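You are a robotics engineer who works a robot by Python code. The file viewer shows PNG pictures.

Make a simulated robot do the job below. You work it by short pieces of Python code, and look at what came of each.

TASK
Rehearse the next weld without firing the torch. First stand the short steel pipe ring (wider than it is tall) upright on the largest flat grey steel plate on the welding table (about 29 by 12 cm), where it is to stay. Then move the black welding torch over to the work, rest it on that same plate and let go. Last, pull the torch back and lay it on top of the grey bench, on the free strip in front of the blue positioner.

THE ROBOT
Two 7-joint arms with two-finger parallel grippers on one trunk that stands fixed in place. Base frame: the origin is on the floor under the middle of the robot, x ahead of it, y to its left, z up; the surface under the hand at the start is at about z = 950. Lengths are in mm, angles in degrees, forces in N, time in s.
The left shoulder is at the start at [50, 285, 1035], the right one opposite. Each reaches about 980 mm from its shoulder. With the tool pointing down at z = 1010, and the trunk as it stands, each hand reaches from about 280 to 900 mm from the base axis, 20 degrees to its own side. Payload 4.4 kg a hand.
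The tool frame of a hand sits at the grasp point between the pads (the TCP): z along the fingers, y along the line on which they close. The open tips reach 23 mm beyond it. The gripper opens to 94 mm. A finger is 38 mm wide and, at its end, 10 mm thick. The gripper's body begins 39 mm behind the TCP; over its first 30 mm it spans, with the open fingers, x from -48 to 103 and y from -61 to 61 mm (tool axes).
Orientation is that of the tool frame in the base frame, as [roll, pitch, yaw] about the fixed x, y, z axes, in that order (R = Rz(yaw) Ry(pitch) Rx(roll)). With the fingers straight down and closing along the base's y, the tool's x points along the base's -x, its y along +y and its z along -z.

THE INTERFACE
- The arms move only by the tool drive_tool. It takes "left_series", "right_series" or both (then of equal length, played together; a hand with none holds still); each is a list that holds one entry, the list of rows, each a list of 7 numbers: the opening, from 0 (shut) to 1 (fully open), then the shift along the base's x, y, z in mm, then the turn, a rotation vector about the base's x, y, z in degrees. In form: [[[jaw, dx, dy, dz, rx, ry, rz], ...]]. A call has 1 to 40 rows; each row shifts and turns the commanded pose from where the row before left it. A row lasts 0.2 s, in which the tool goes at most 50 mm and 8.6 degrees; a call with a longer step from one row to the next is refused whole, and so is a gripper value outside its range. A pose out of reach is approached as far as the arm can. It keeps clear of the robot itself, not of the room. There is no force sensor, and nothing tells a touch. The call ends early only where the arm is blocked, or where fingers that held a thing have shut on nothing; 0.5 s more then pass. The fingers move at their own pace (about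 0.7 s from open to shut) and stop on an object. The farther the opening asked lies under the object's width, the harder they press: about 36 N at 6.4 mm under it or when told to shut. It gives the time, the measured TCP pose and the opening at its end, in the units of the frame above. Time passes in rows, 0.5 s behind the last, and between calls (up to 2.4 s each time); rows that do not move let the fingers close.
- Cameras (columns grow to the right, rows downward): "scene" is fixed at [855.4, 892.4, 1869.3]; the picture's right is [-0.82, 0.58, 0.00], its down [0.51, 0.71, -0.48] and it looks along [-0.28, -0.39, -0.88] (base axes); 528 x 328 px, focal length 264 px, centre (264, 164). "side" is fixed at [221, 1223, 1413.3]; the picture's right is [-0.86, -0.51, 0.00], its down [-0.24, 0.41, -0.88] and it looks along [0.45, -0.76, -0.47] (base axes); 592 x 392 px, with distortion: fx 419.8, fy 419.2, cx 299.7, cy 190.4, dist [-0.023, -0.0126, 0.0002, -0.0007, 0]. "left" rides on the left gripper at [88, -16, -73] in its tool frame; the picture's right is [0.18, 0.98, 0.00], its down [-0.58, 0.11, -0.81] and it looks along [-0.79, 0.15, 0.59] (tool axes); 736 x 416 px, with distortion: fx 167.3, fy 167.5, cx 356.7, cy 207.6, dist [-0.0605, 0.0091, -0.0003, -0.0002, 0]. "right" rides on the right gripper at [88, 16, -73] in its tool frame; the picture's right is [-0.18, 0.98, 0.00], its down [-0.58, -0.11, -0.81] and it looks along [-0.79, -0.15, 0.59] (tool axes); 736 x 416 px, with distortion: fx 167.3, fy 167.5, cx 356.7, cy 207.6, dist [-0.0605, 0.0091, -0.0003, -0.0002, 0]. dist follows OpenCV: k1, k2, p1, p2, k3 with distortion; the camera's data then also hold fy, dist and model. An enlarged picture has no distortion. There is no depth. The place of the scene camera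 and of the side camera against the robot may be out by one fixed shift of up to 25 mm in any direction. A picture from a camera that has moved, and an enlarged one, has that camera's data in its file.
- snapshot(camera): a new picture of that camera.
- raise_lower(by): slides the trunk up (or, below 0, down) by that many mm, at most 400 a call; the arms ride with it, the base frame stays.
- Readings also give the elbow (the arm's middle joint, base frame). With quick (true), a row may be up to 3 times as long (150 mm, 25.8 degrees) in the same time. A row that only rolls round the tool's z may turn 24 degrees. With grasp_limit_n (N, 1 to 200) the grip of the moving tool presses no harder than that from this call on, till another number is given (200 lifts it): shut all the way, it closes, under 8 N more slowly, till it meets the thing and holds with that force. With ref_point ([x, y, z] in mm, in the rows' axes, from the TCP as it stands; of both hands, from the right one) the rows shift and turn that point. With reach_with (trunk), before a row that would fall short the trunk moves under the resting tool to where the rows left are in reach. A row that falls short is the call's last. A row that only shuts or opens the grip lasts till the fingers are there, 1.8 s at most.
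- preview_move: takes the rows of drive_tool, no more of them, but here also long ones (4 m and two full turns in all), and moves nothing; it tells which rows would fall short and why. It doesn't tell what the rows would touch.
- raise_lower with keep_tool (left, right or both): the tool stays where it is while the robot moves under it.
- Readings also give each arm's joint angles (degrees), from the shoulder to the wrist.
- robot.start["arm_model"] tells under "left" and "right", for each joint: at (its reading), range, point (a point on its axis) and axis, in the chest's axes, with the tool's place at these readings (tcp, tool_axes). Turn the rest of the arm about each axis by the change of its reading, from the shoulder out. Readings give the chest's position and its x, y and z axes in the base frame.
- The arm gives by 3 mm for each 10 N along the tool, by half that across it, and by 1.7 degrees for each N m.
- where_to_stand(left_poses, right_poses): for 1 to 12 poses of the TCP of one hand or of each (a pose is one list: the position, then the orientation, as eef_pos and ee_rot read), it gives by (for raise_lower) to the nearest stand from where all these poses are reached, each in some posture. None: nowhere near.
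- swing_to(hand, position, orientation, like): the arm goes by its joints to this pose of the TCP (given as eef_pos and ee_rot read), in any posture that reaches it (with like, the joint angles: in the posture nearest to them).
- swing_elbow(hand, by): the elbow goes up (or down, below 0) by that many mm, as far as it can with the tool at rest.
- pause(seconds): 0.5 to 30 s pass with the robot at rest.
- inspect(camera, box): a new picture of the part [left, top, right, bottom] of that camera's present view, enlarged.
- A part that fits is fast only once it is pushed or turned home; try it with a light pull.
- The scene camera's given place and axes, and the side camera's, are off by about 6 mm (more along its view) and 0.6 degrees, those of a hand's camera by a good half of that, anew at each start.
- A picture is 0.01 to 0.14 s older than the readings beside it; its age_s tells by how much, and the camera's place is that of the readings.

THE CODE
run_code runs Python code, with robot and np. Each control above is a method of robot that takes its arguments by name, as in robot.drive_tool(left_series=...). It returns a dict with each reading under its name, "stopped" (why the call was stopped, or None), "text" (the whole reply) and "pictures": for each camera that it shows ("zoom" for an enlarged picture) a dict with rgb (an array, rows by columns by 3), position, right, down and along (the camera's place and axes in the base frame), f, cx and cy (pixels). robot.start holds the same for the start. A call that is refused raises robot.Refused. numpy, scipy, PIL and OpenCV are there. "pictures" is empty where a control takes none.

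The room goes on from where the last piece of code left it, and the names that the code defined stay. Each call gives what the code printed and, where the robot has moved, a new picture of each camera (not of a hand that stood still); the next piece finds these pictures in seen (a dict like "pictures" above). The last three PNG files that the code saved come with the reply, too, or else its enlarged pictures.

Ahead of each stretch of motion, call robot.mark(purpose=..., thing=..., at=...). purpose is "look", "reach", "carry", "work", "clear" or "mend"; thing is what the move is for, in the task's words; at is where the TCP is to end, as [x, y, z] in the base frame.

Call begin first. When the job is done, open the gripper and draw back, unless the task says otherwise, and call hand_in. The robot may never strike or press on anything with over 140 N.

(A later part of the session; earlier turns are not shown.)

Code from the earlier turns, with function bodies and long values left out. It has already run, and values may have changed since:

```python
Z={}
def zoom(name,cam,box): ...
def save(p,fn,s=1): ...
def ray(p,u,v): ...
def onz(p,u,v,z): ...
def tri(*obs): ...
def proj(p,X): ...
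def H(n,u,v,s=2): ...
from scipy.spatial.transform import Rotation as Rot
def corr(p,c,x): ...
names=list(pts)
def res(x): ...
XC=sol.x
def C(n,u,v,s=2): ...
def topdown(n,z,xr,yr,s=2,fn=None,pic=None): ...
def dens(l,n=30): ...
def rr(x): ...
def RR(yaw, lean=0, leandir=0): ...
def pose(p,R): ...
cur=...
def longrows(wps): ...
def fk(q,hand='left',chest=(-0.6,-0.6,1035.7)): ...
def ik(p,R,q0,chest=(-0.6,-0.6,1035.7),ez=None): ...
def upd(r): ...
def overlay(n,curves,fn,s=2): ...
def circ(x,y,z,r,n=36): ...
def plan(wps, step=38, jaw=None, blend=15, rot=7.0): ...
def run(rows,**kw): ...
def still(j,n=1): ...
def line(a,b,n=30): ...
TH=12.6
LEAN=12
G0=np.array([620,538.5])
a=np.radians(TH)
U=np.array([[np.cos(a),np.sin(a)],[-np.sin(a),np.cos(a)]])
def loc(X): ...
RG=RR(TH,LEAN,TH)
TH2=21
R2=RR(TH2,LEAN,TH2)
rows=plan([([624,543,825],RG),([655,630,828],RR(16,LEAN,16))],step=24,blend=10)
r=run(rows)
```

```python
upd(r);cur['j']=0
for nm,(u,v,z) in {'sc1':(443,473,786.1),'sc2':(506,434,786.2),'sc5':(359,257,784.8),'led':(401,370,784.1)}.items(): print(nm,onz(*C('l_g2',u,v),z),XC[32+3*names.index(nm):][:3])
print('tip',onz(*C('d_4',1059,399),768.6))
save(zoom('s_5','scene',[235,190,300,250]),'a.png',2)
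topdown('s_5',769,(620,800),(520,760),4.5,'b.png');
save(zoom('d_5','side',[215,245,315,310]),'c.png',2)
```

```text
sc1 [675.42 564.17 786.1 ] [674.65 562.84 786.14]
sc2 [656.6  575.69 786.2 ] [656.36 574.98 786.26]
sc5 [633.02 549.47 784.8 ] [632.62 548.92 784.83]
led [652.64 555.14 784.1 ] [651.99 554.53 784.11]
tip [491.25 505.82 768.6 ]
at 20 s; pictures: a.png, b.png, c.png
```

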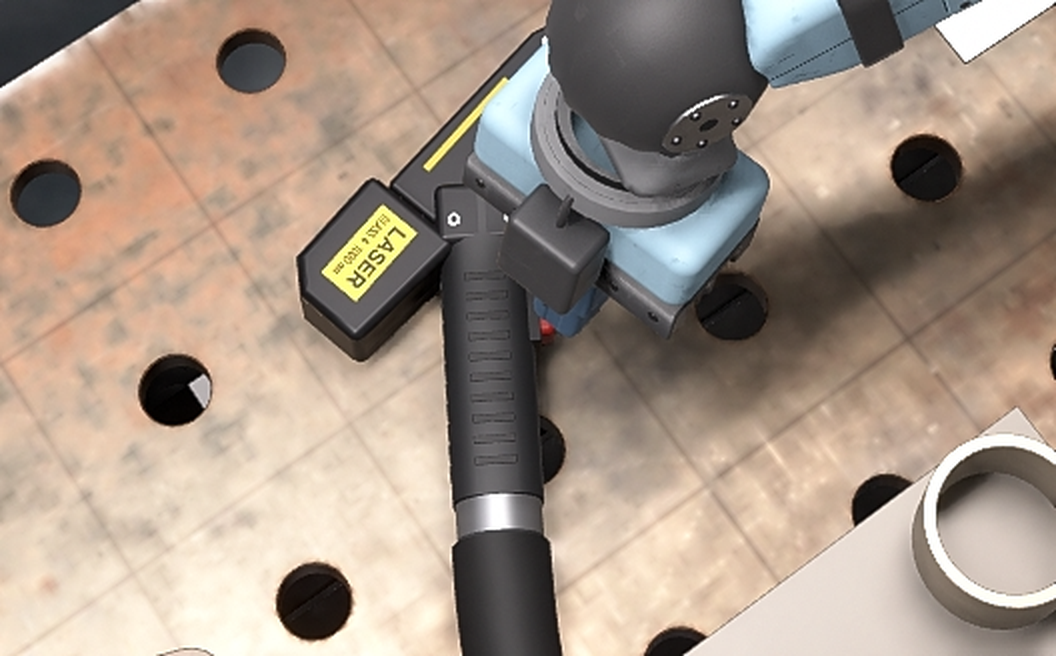

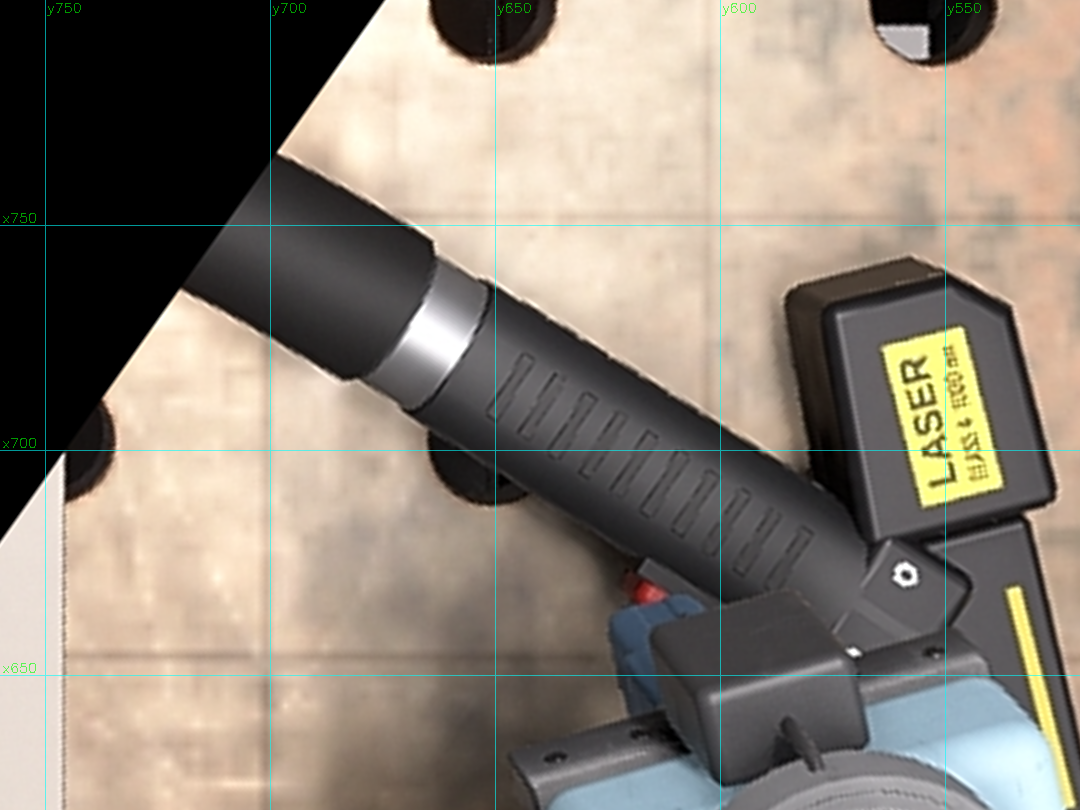

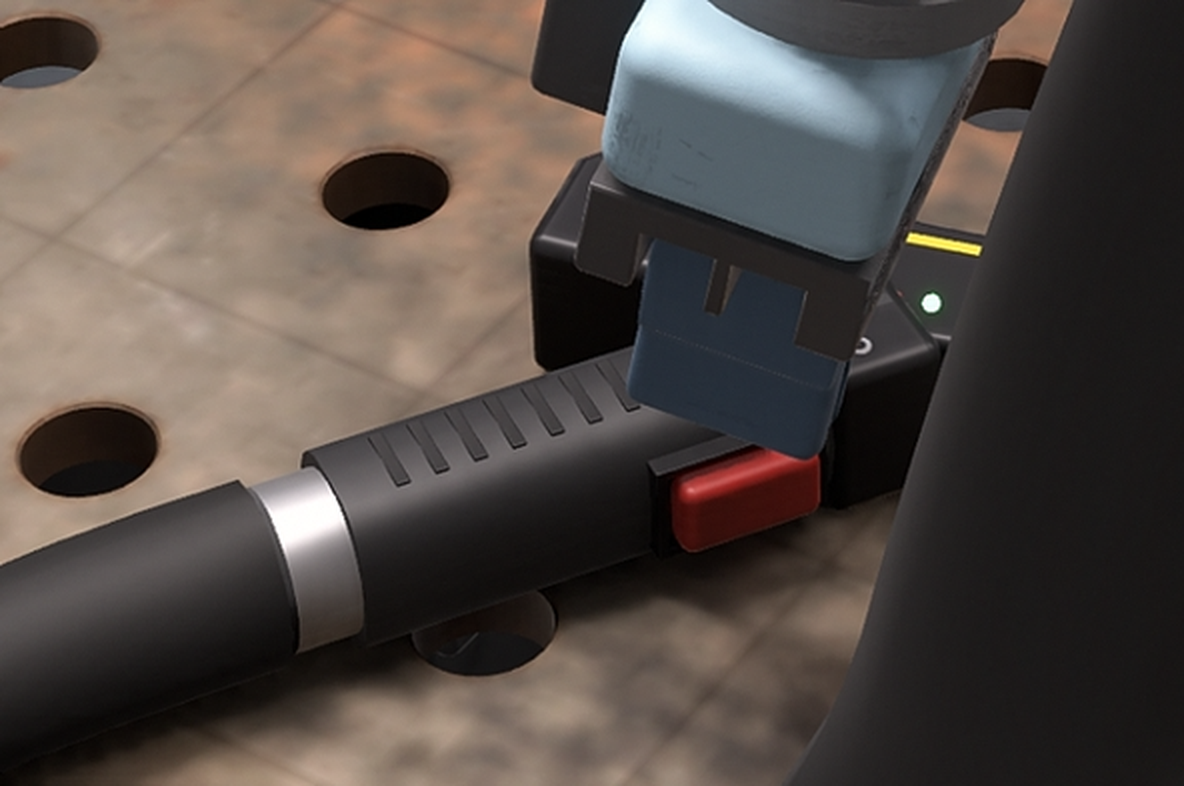

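```python
for nm,(u,v,z) in {'sc3':(666,592,784.3),'sc4':(763,604,784.9),'sc5':(720,692,784.8),'led':(709,722,784.1)}.items(): print(nm,onz(*C('l_g1',u,v),z),XC[32+3*names.index(nm):][:3])
def dv(a): return np.array([np.cos(np.radians(a)),np.sin(np.radians(a)),0])
def HP(J,phi,z,lean,sT=72,flip=True): return (np.array([J[0],J[1],z])+sT*dv(phi),RR(phi-180 if flip else phi,lean,phi))
J0=(666,570)
for lean in (20,25,30,35):
  for J,phi in (((692,772),70),((700,782),72),((710,790),70)):
    Wp=[HP(J0,58,840,lean),HP(J0,58,782,lean),HP(J0,58,820,lean),HP(J,phi,820,lean),HP(J,phi,786,lean)]
    w=Wp[-1][0]-162*Wp[-1][1].as_matrix()[:,2]
    print(lean,J,phi,round(np.linalg.norm(w-[49.4,284.4,1035.7])),robot.preview_move(left_series=[longrows(Wp)])['text'])
save(zoom('l_fix','left',[480,130,736,330]),'a.png',2)
save(zoom('d_fix','side',[0,290,150,392]),'b.png',1)
```

```text
sc3 [598.72 521.92 784.3 ] [599.19 525.03 784.29]
sc4 [594.18 536.65 784.9 ] [595.83 540.52 784.93]
sc5 [629.46 545.22 784.8 ] [632.62 548.92 784.83]
led [649.56 551.3  784.1 ] [651.99 554.53 784.11]
20 (692, 772) 70 826 left hand would fall short: row 5 (row 5: the arm is stretched; short by 11.0 mm and 0.0 degrees; the last pose is in reach with the trunk moved by -50.0 mm; with reach_with the robot looks for a place from which the rows are in reach)
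20 (700, 782) 72 838 left hand would fall short: row 4, 5 (row 4: joint 4 at its end (1 is at the shoulder); short by 17.0 mm and 1.0 degrees; no clear posture reaches the last pose from here; with reach_with the robot looks for a place from which the rows are in reach)
20 (710, 790) 70 852 left hand would fall short: row 4, 5 (row 4: the arm is stretched; short by 33.0 mm and 2.0 degrees; no clear posture reaches the last pose from here; with reach_with the robot looks for a place from which the rows are in reach)
25 (692, 772) 70 816 every row is in reach
25 (700, 782) 72 828 left hand would fall short: row 5 (row 5: the arm is stretched; short by 22.0 mm and 0.0 degrees; the last pose is in reach with the trunk moved by -50.0 mm; with reach_with the robot looks for a place from which the rows are in reach)
25 (710, 790) 70 841 left hand would fall short: row 4, 5 (row 4: the arm is stretched; short by 20.0 mm and 1.0 degrees; no clear posture reaches the last pose from here; with reach_with the robot looks for a place from which the rows are in reach)
30 (692, 772) 70 807 every row is in reach
30 (700, 782) 72 819 every row is in reach
30 (710, 790) 70 832 left hand would fall short: row 4, 5 (row 4: joint 4 at its end (1 is at the shoulder); short by 6.0 mm and 0.0 degrees; no clear posture reaches the last pose from here; with reach_with the robot looks for a place from which the rows are in reach)
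35 (692, 772) 70 798 every row is in reach
35 (700, 782) 72 810 every row is in reach
35 (710, 790) 70 823 every row is in reach
at 20 s; pictures: scene, side, a.png, b.png
```

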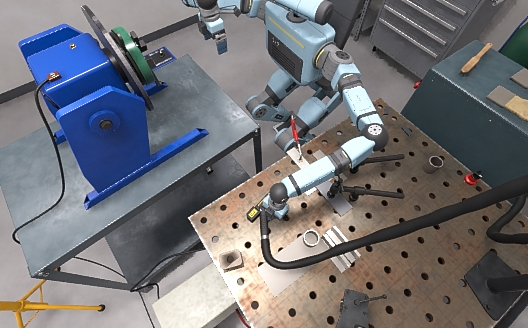

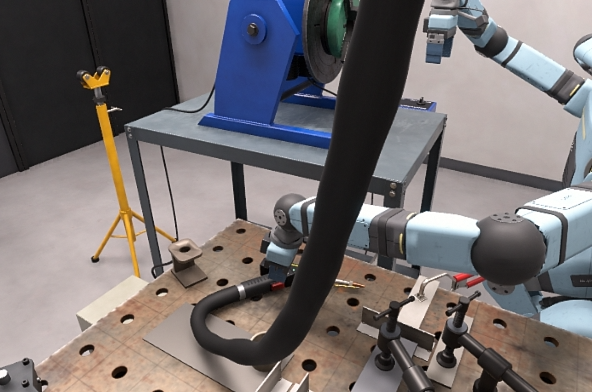

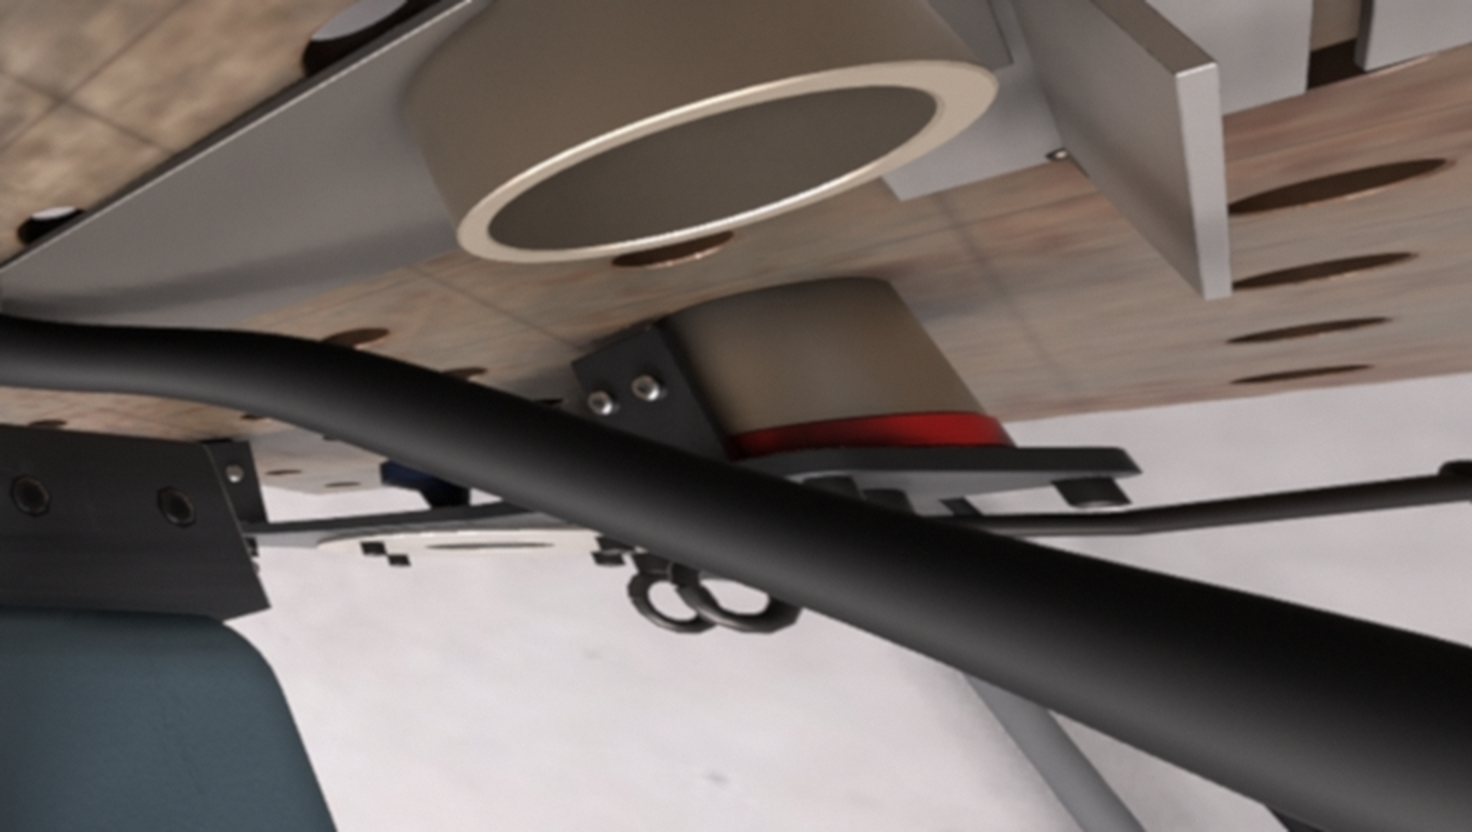

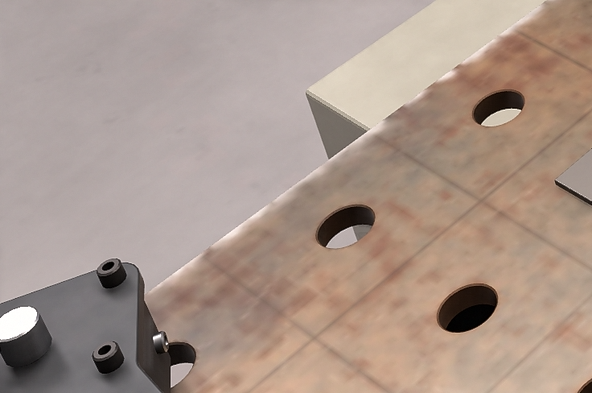

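```python
a=robot.start['pictures']['side']['rgb'].astype(float);sn=robot.snapshot(camera='side');b=sn['pictures']['side']['rgb'].astype(float);print(sn['text'])
im=np.stack([a.mean(2),b.mean(2),b.mean(2)],2).astype(np.uint8);save(im,'a.png',2)
zoom('s_3b','scene',[240,200,430,328]);a=Z['s_3']['rgb'];b=Z['s_3b']['rgb']
save(np.stack([a.mean(2),b.mean(2),b.mean(2)],2).astype(np.uint8),'b.png',2)
zoom('d_torchb','side',[230,210,380,310]);a=Z['d_torch']['rgb'];b=Z['d_torchb']['rgb']
save(np.stack([a.mean(2),b.mean(2),b.mean(2)],2).astype(np.uint8),'c.png',2)
```

```text
taken
at 20 s; pictures: a.png, b.png, c.png
```

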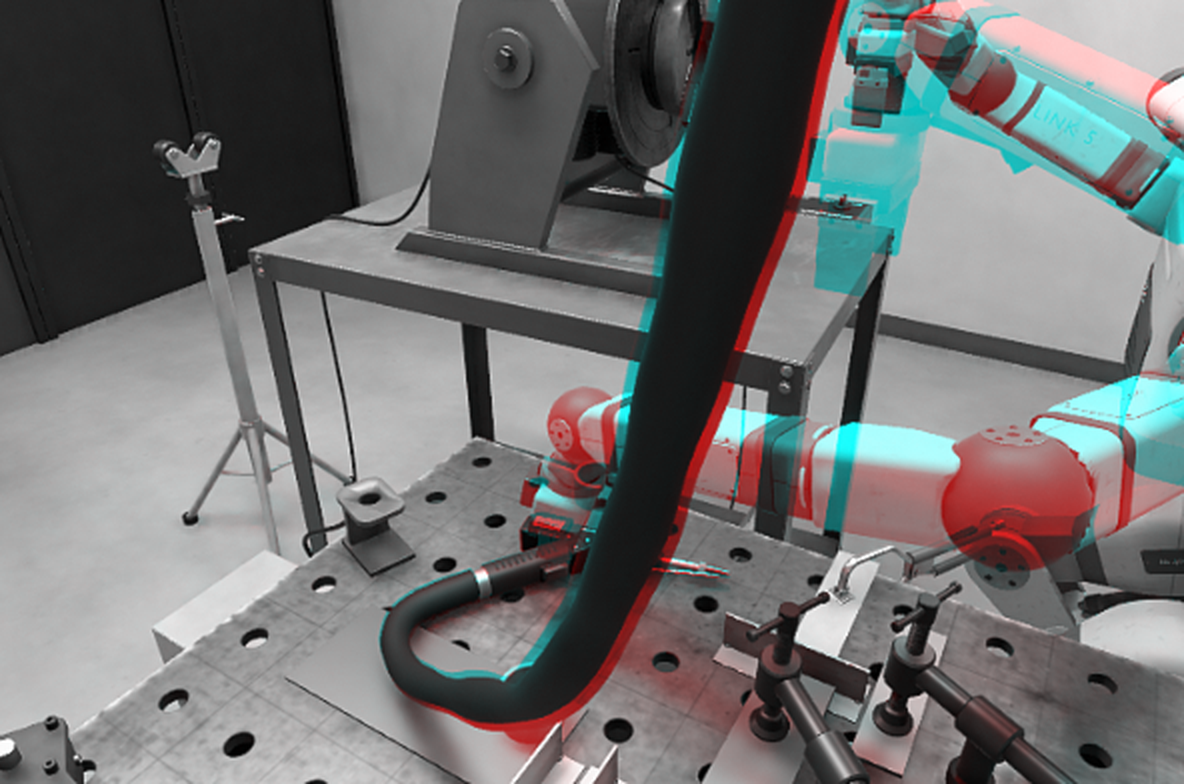

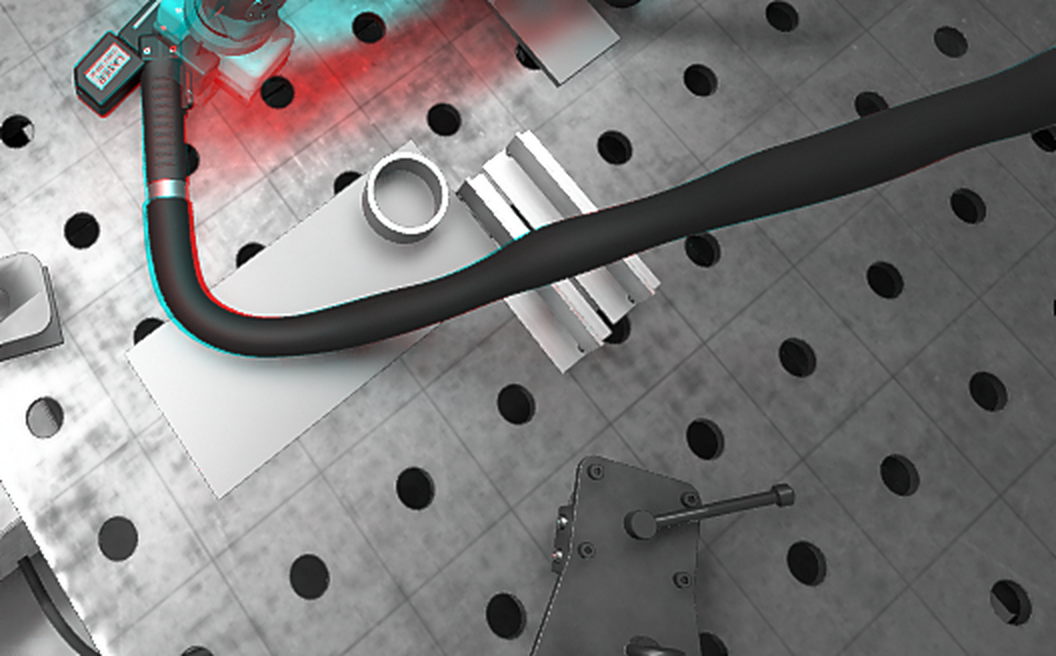

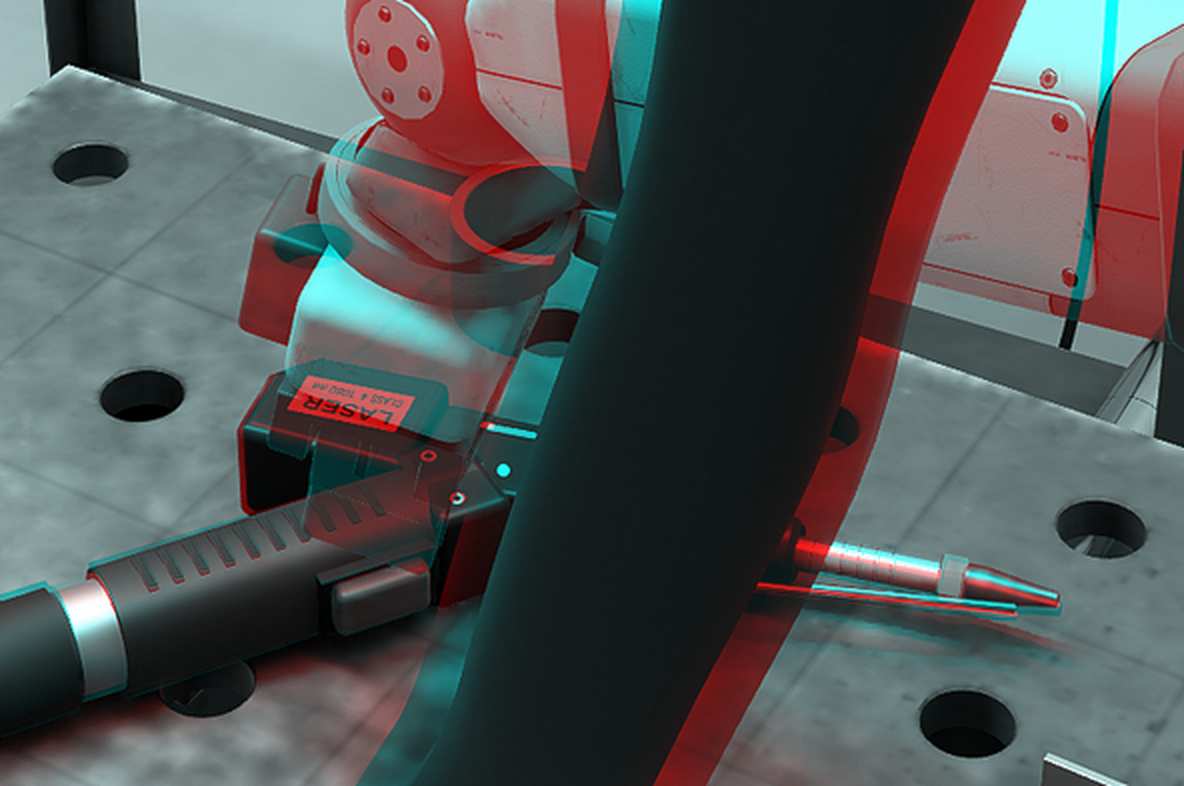

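```python
LE=28
Wp=[(np.array([680,625,850.]),RR(-55,20,40)),HP(J0,58,828,LE,71),HP(J0,58,782,LE,71),HP(J0,58,820,LE,71),HP((692,772),70,820,LE,71),HP((692,772),70,786,LE,71),HP((692,772),70,850,LE,71),HP((670,600),80,980,LE,71),HP((630,450),90,1040,LE,71),HP((600,175),105,1020,LE,71),HP((600,175),105,982,LE,71)]
print(robot.preview_move(left_series=[longrows(Wp)])['text'])
robot.mark(purpose='mend',thing='black welding torch',at=[float(v) for v in Wp[2][0]])
rows=plan(Wp[:2],step=30,blend=30,jaw=0.66,rot=8.2);print(len(rows))
r=run(rows)
zoom('l_h1','left',[230,20,500,250]);save(Z['l_h1'],'a.png',2)
topdown('l_h1',768,(620,800),(520,760),4.5,'b.png');
```

```text
every row is in reach
20
t: 24.7
left_eef_pos: [703.2, 631.0, 830.5]
left_ee_rot: [-180.0, -27.8, 58.1]
left_finger_gap: 62.5
left_joint angles: [103.6, 57.8, -121.0, 74.1, 74.0, -66.4, -99.4]
left_elbow: [286.8, 628.4, 1080.5]
left joints allow a turn about the tool's z of: [70.0, -270.0]
trunk travel left (down, up): [-115.0, 449.0]
chest position: [-0.1, -0.8, 1036.3]
stopped: None | aim [703.62 630.21 828.  ] [180. -28.  58.]
at 25 s; pictures: scene, left, side, a.png, b.png
```

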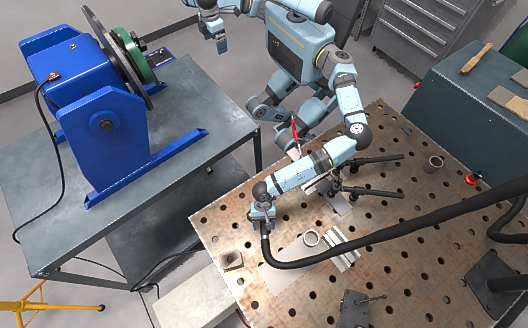

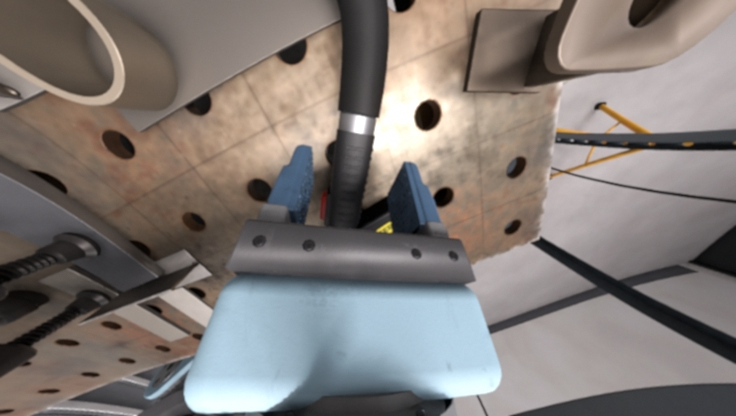

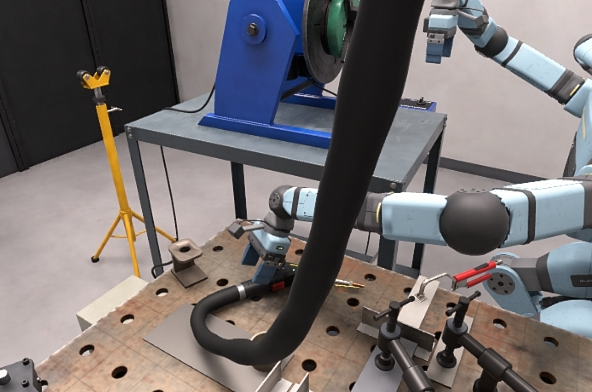

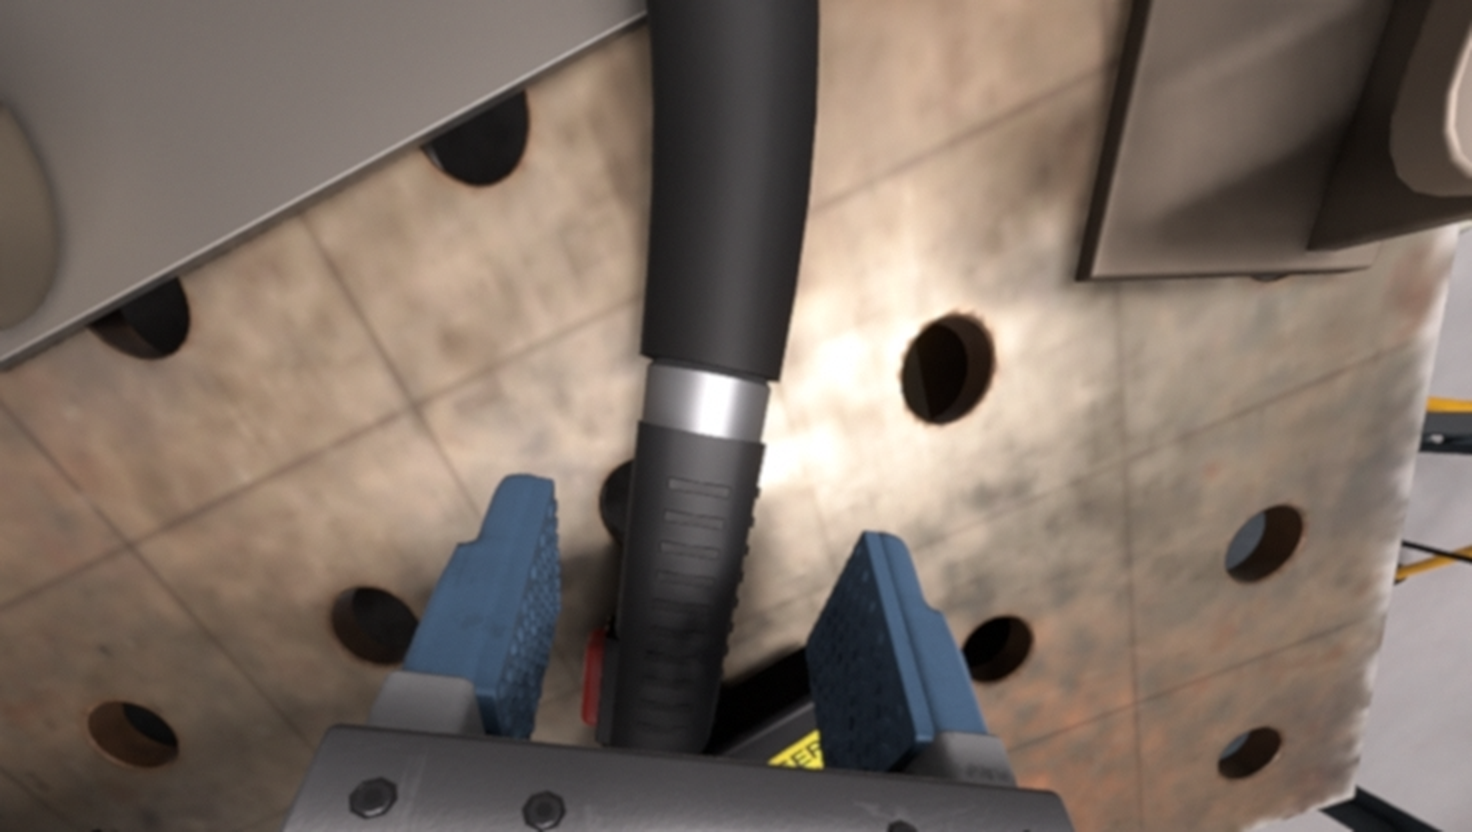

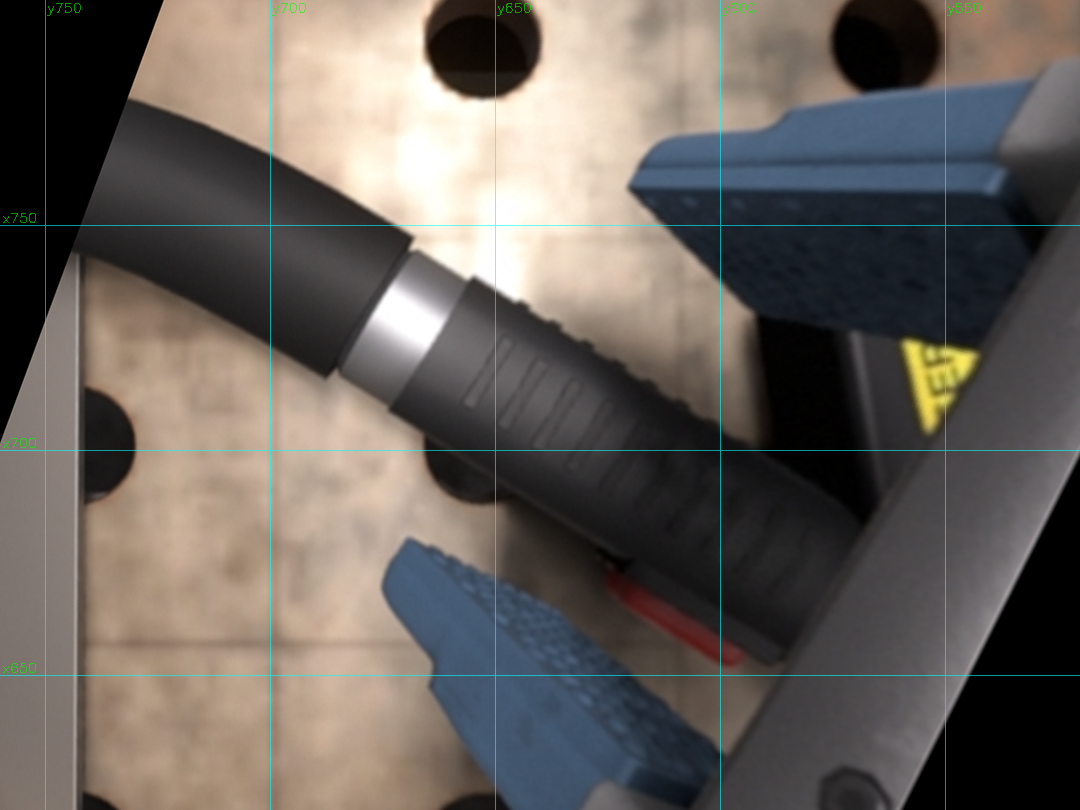

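```python
RH=RR(58-180,LE,58)
rows=plan([([704.8,632.3,781],RH)],step=18)
r=run(rows)
save(zoom('l_h2','left',[260,60,460,250]),'a.png',2)
save(zoom('d_6','side',[215,245,315,310]),'b.png',2)
```

```text
t: 26.2
left_eef_pos: [704.6, 631.4, 780.2]
left_ee_rot: [179.9, -27.8, 58.2]
left_finger_gap: 62.5
left_joint angles: [98.5, 56.7, -120.7, 72.2, 72.7, -62.3, -97.4]
left_elbow: [295.7, 629.0, 1061.4]
left joints allow a turn about the tool's z of: [70.0, -270.0]
trunk travel left (down, up): [-115.0, 449.0]
chest position: [0.0, -0.7, 1036.3]
stopped: None | aim [704.8 632.3 781. ] [180. -28.  58.]
at 26 s; pictures: scene, left, side, a.png, b.png
```

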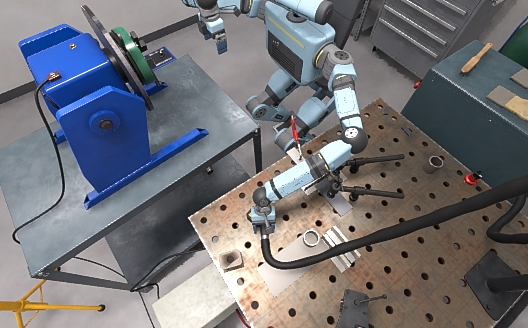

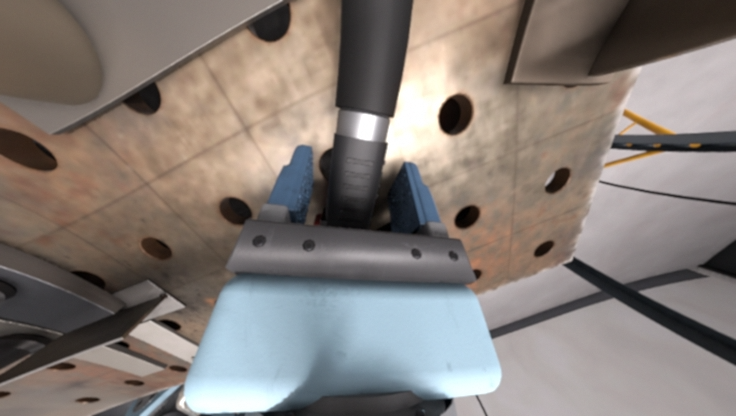

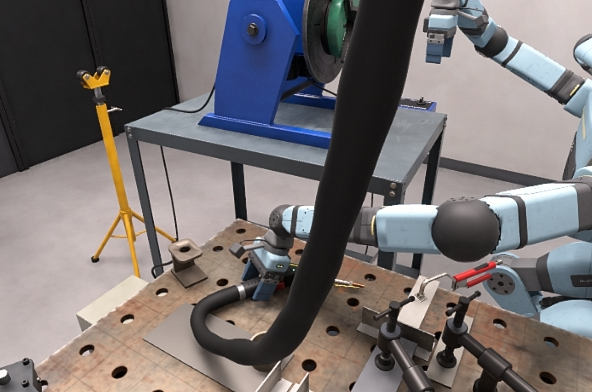

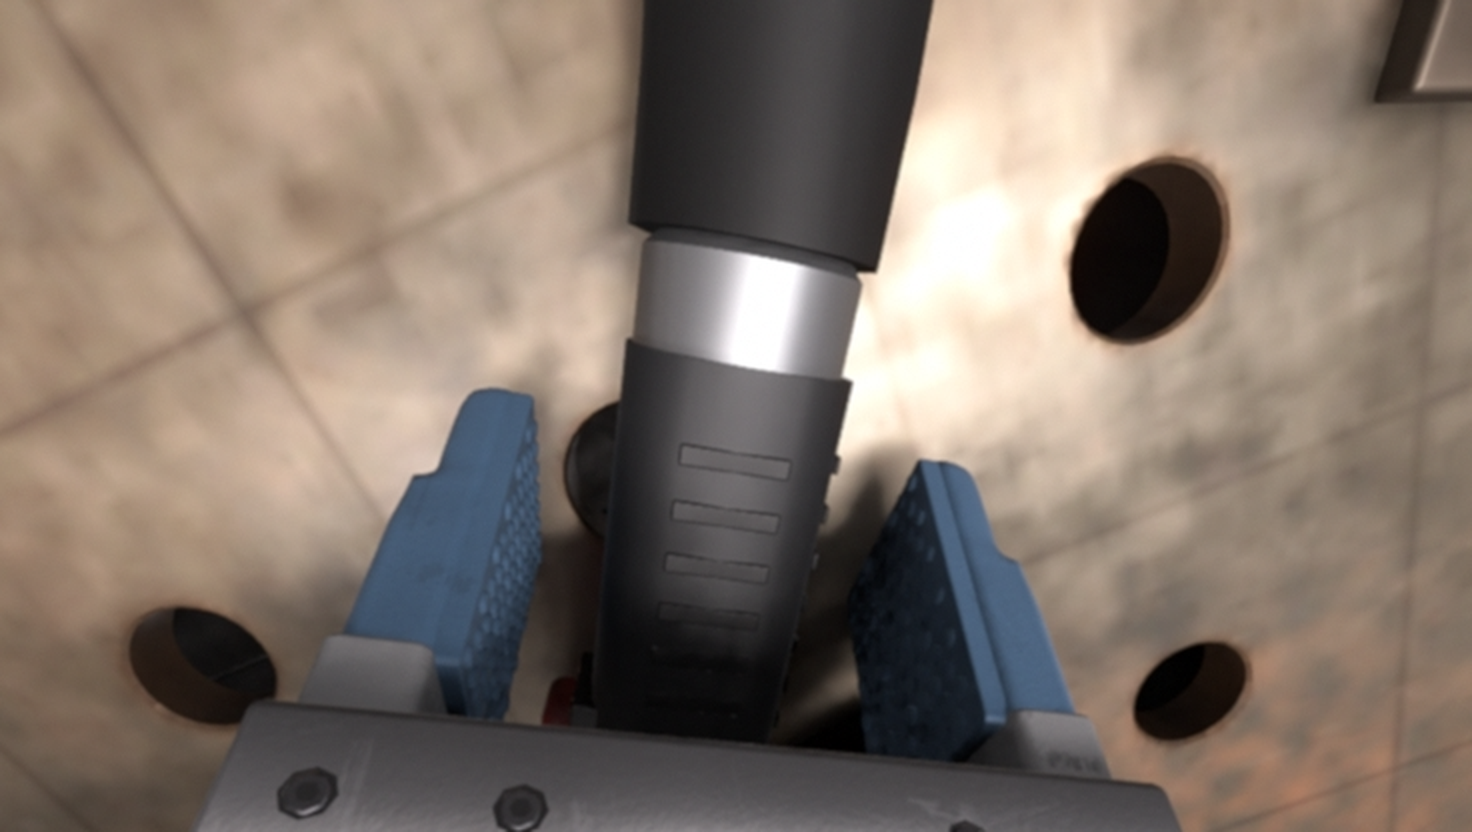

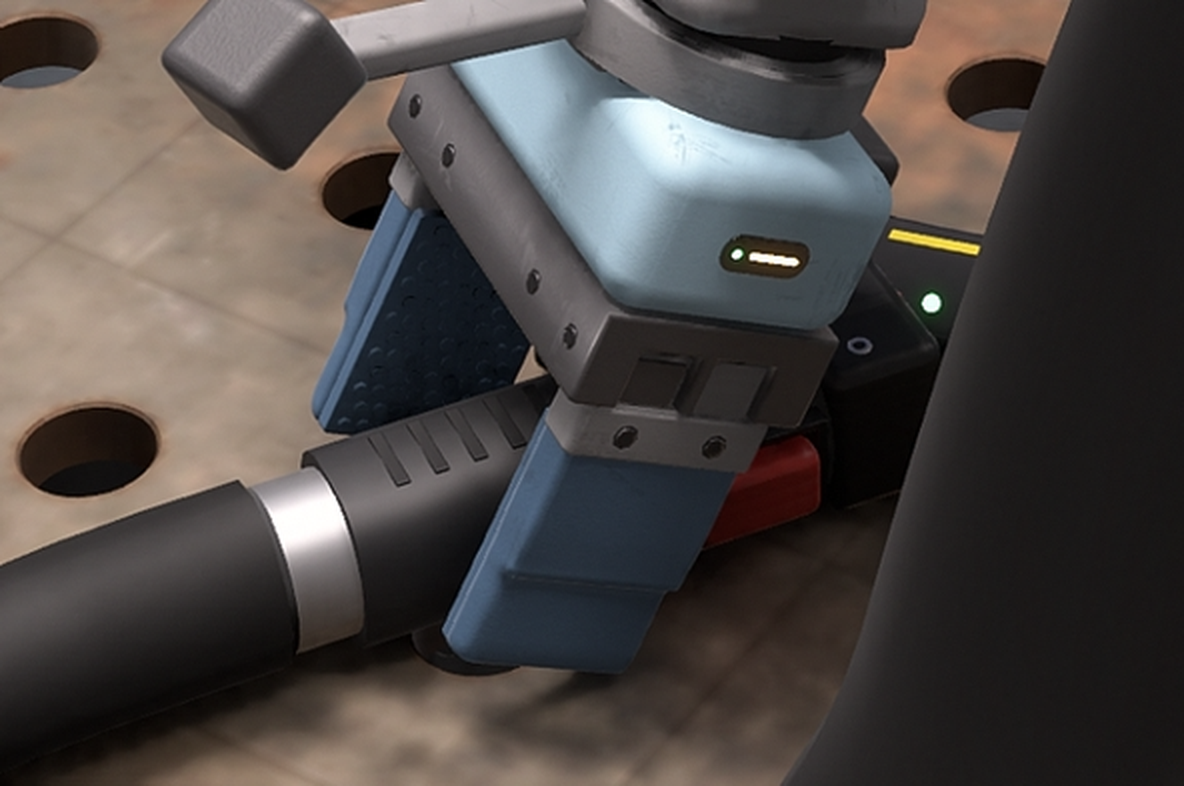

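```python
T=np.array(r['left_eef_pos']);M=Rot.from_euler('xyz',r['left_ee_rot'],degrees=True).as_matrix()
def pad(T,M,y):
    c=[T+M@np.array(k) for k in ([19,y,-30],[19,y,23],[-19,y,23],[-19,y,-30])];return [line(c[i],c[i+1],20) for i in range(3)]
overlay('d_6',pad(T,M,-31.2)+pad(T,M,31.2),'a.png')
overlay('d_5',pad(T,M,-24),'b.png')
overlay('l_h2',pad(T,M,-31.2)+pad(T,M,31.2)+pad(T,M,-22),'c.png')
for nm,o in {'housing end top':[C('d_5',655,474),C('l_h2',573,706),C('s_5',540,341)]}.items():
    X,e=tri(*o);print(nm,X,e,M.T@(X-T))
```

```text
housing end top [674.7 622.7 778.9] [1.2, 2.4, 1.3] [-21.08 -20.81  -9.68]
at 26 s; pictures: a.png, b.png, c.png
```

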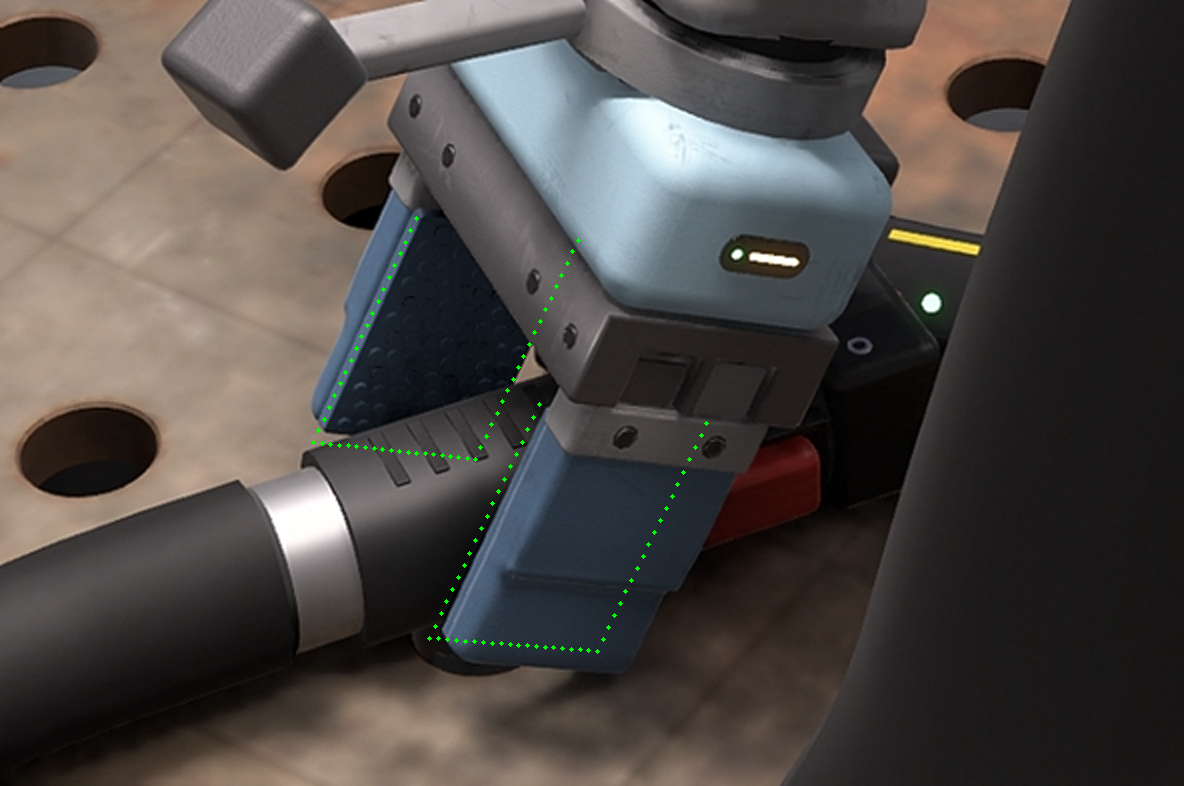

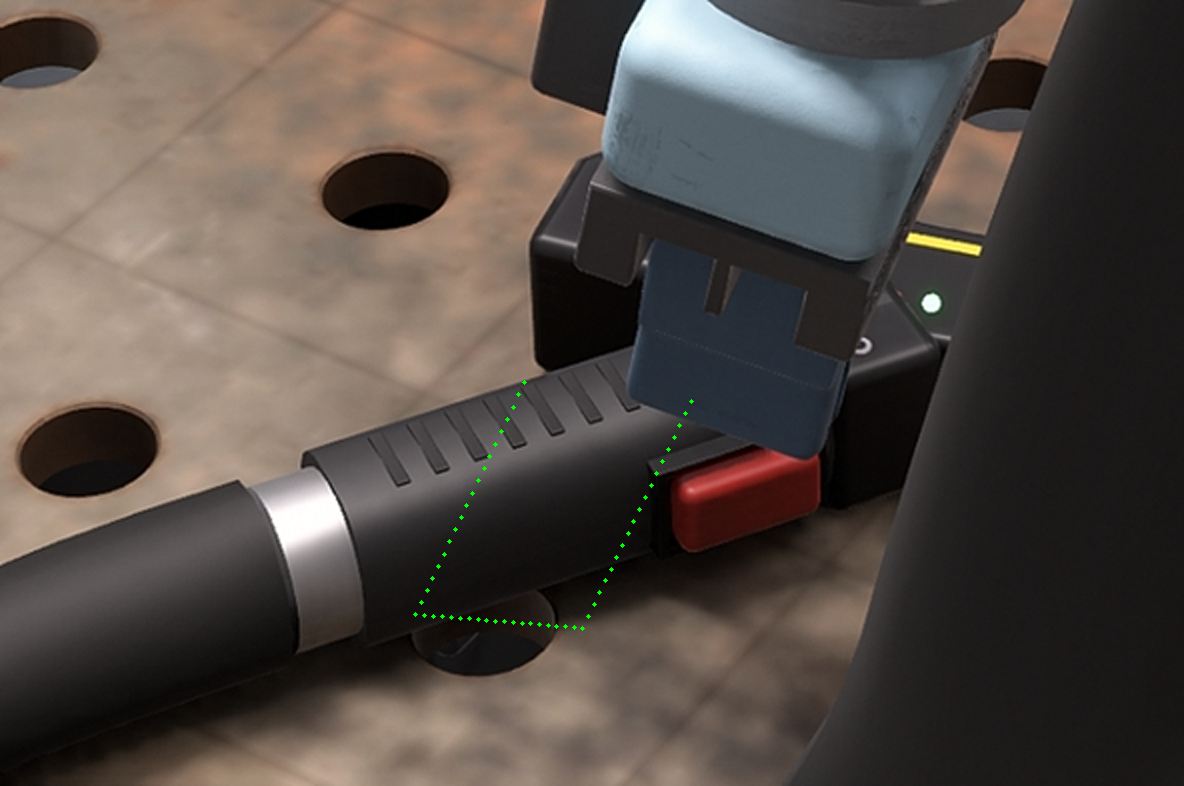

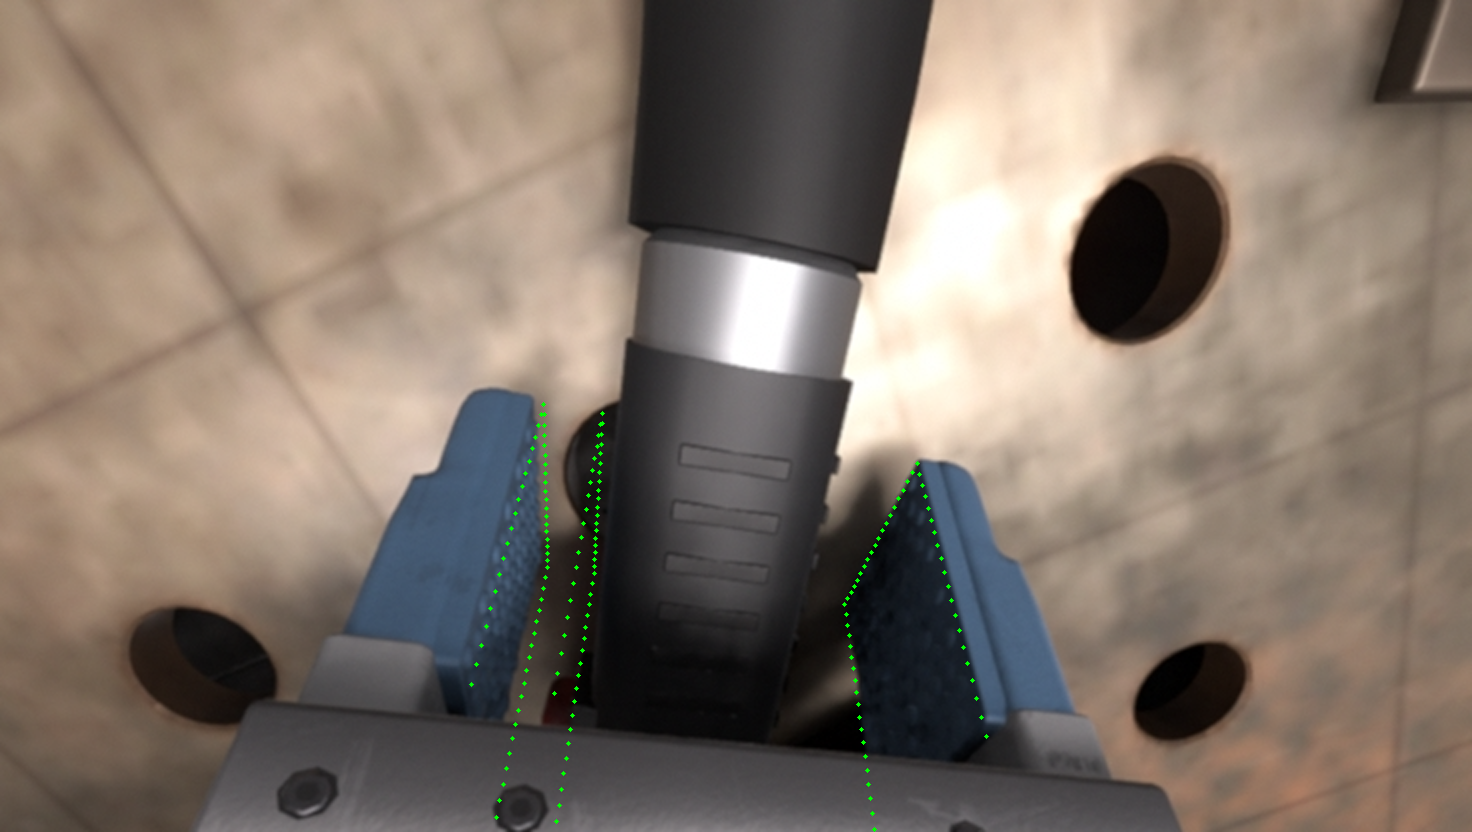

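```python
d=5*dv(58)
r=run([[0.66,float(d[0]),float(d[1]),0.3,0,0,0]]+still(0.66)+still(0))
rg=r
save(zoom('l_h3','left',[260,60,460,250]),'a.png',1)
zoom('d_7','side',[200,230,380,340])
robot.mark(purpose='carry',thing='black welding torch',at=[718,845,786])
r=run(plan([(cur['p']+[0,0,16],RH)],step=6))
save(zoom('l_h4','left',[260,60,460,250]),'b.png',1)
save(np.vstack([Z['d_7']['rgb'],zoom('d_8','side',[200,230,380,340])['rgb']]),'c.png',1.6)
```

```text
t: 27.7
left_eef_pos: [706.6, 636.2, 782.3]
left_ee_rot: [179.9, -28.1, 58.3]
left_finger_gap: 34.9
left_joint angles: [98.3, 56.6, -120.5, 71.3, 72.7, -62.2, -98.1]
left_elbow: [293.3, 625.3, 1061.4]
left joints allow a turn about the tool's z of: [70.0, -270.0]
trunk travel left (down, up): [-115.0, 449.0]
chest position: [-0.1, -0.7, 1036.3]
stopped: None | aim [707.45 636.54 781.3 ] [180. -28.  58.]
t: 29.2
left_eef_pos: [707.8, 637.8, 795.7]
left_ee_rot: [-180.0, -28.3, 57.9]
left_finger_gap: 34.9
left_joint angles: [99.6, 57.2, -120.0, 72.2, 72.3, -63.6, -98.7]
left_elbow: [292.4, 630.1, 1067.5]
left joints allow a turn about the tool's z of: [70.0, -270.0]
trunk travel left (down, up): [-115.0, 449.0]
chest position: [0.9, 0.6, 1036.1]
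stopped: None | aim [707.45 636.54 797.3 ] [180. -28.  58.]
at 29 s; pictures: scene, left, side, a.png, b.png, c.png
```

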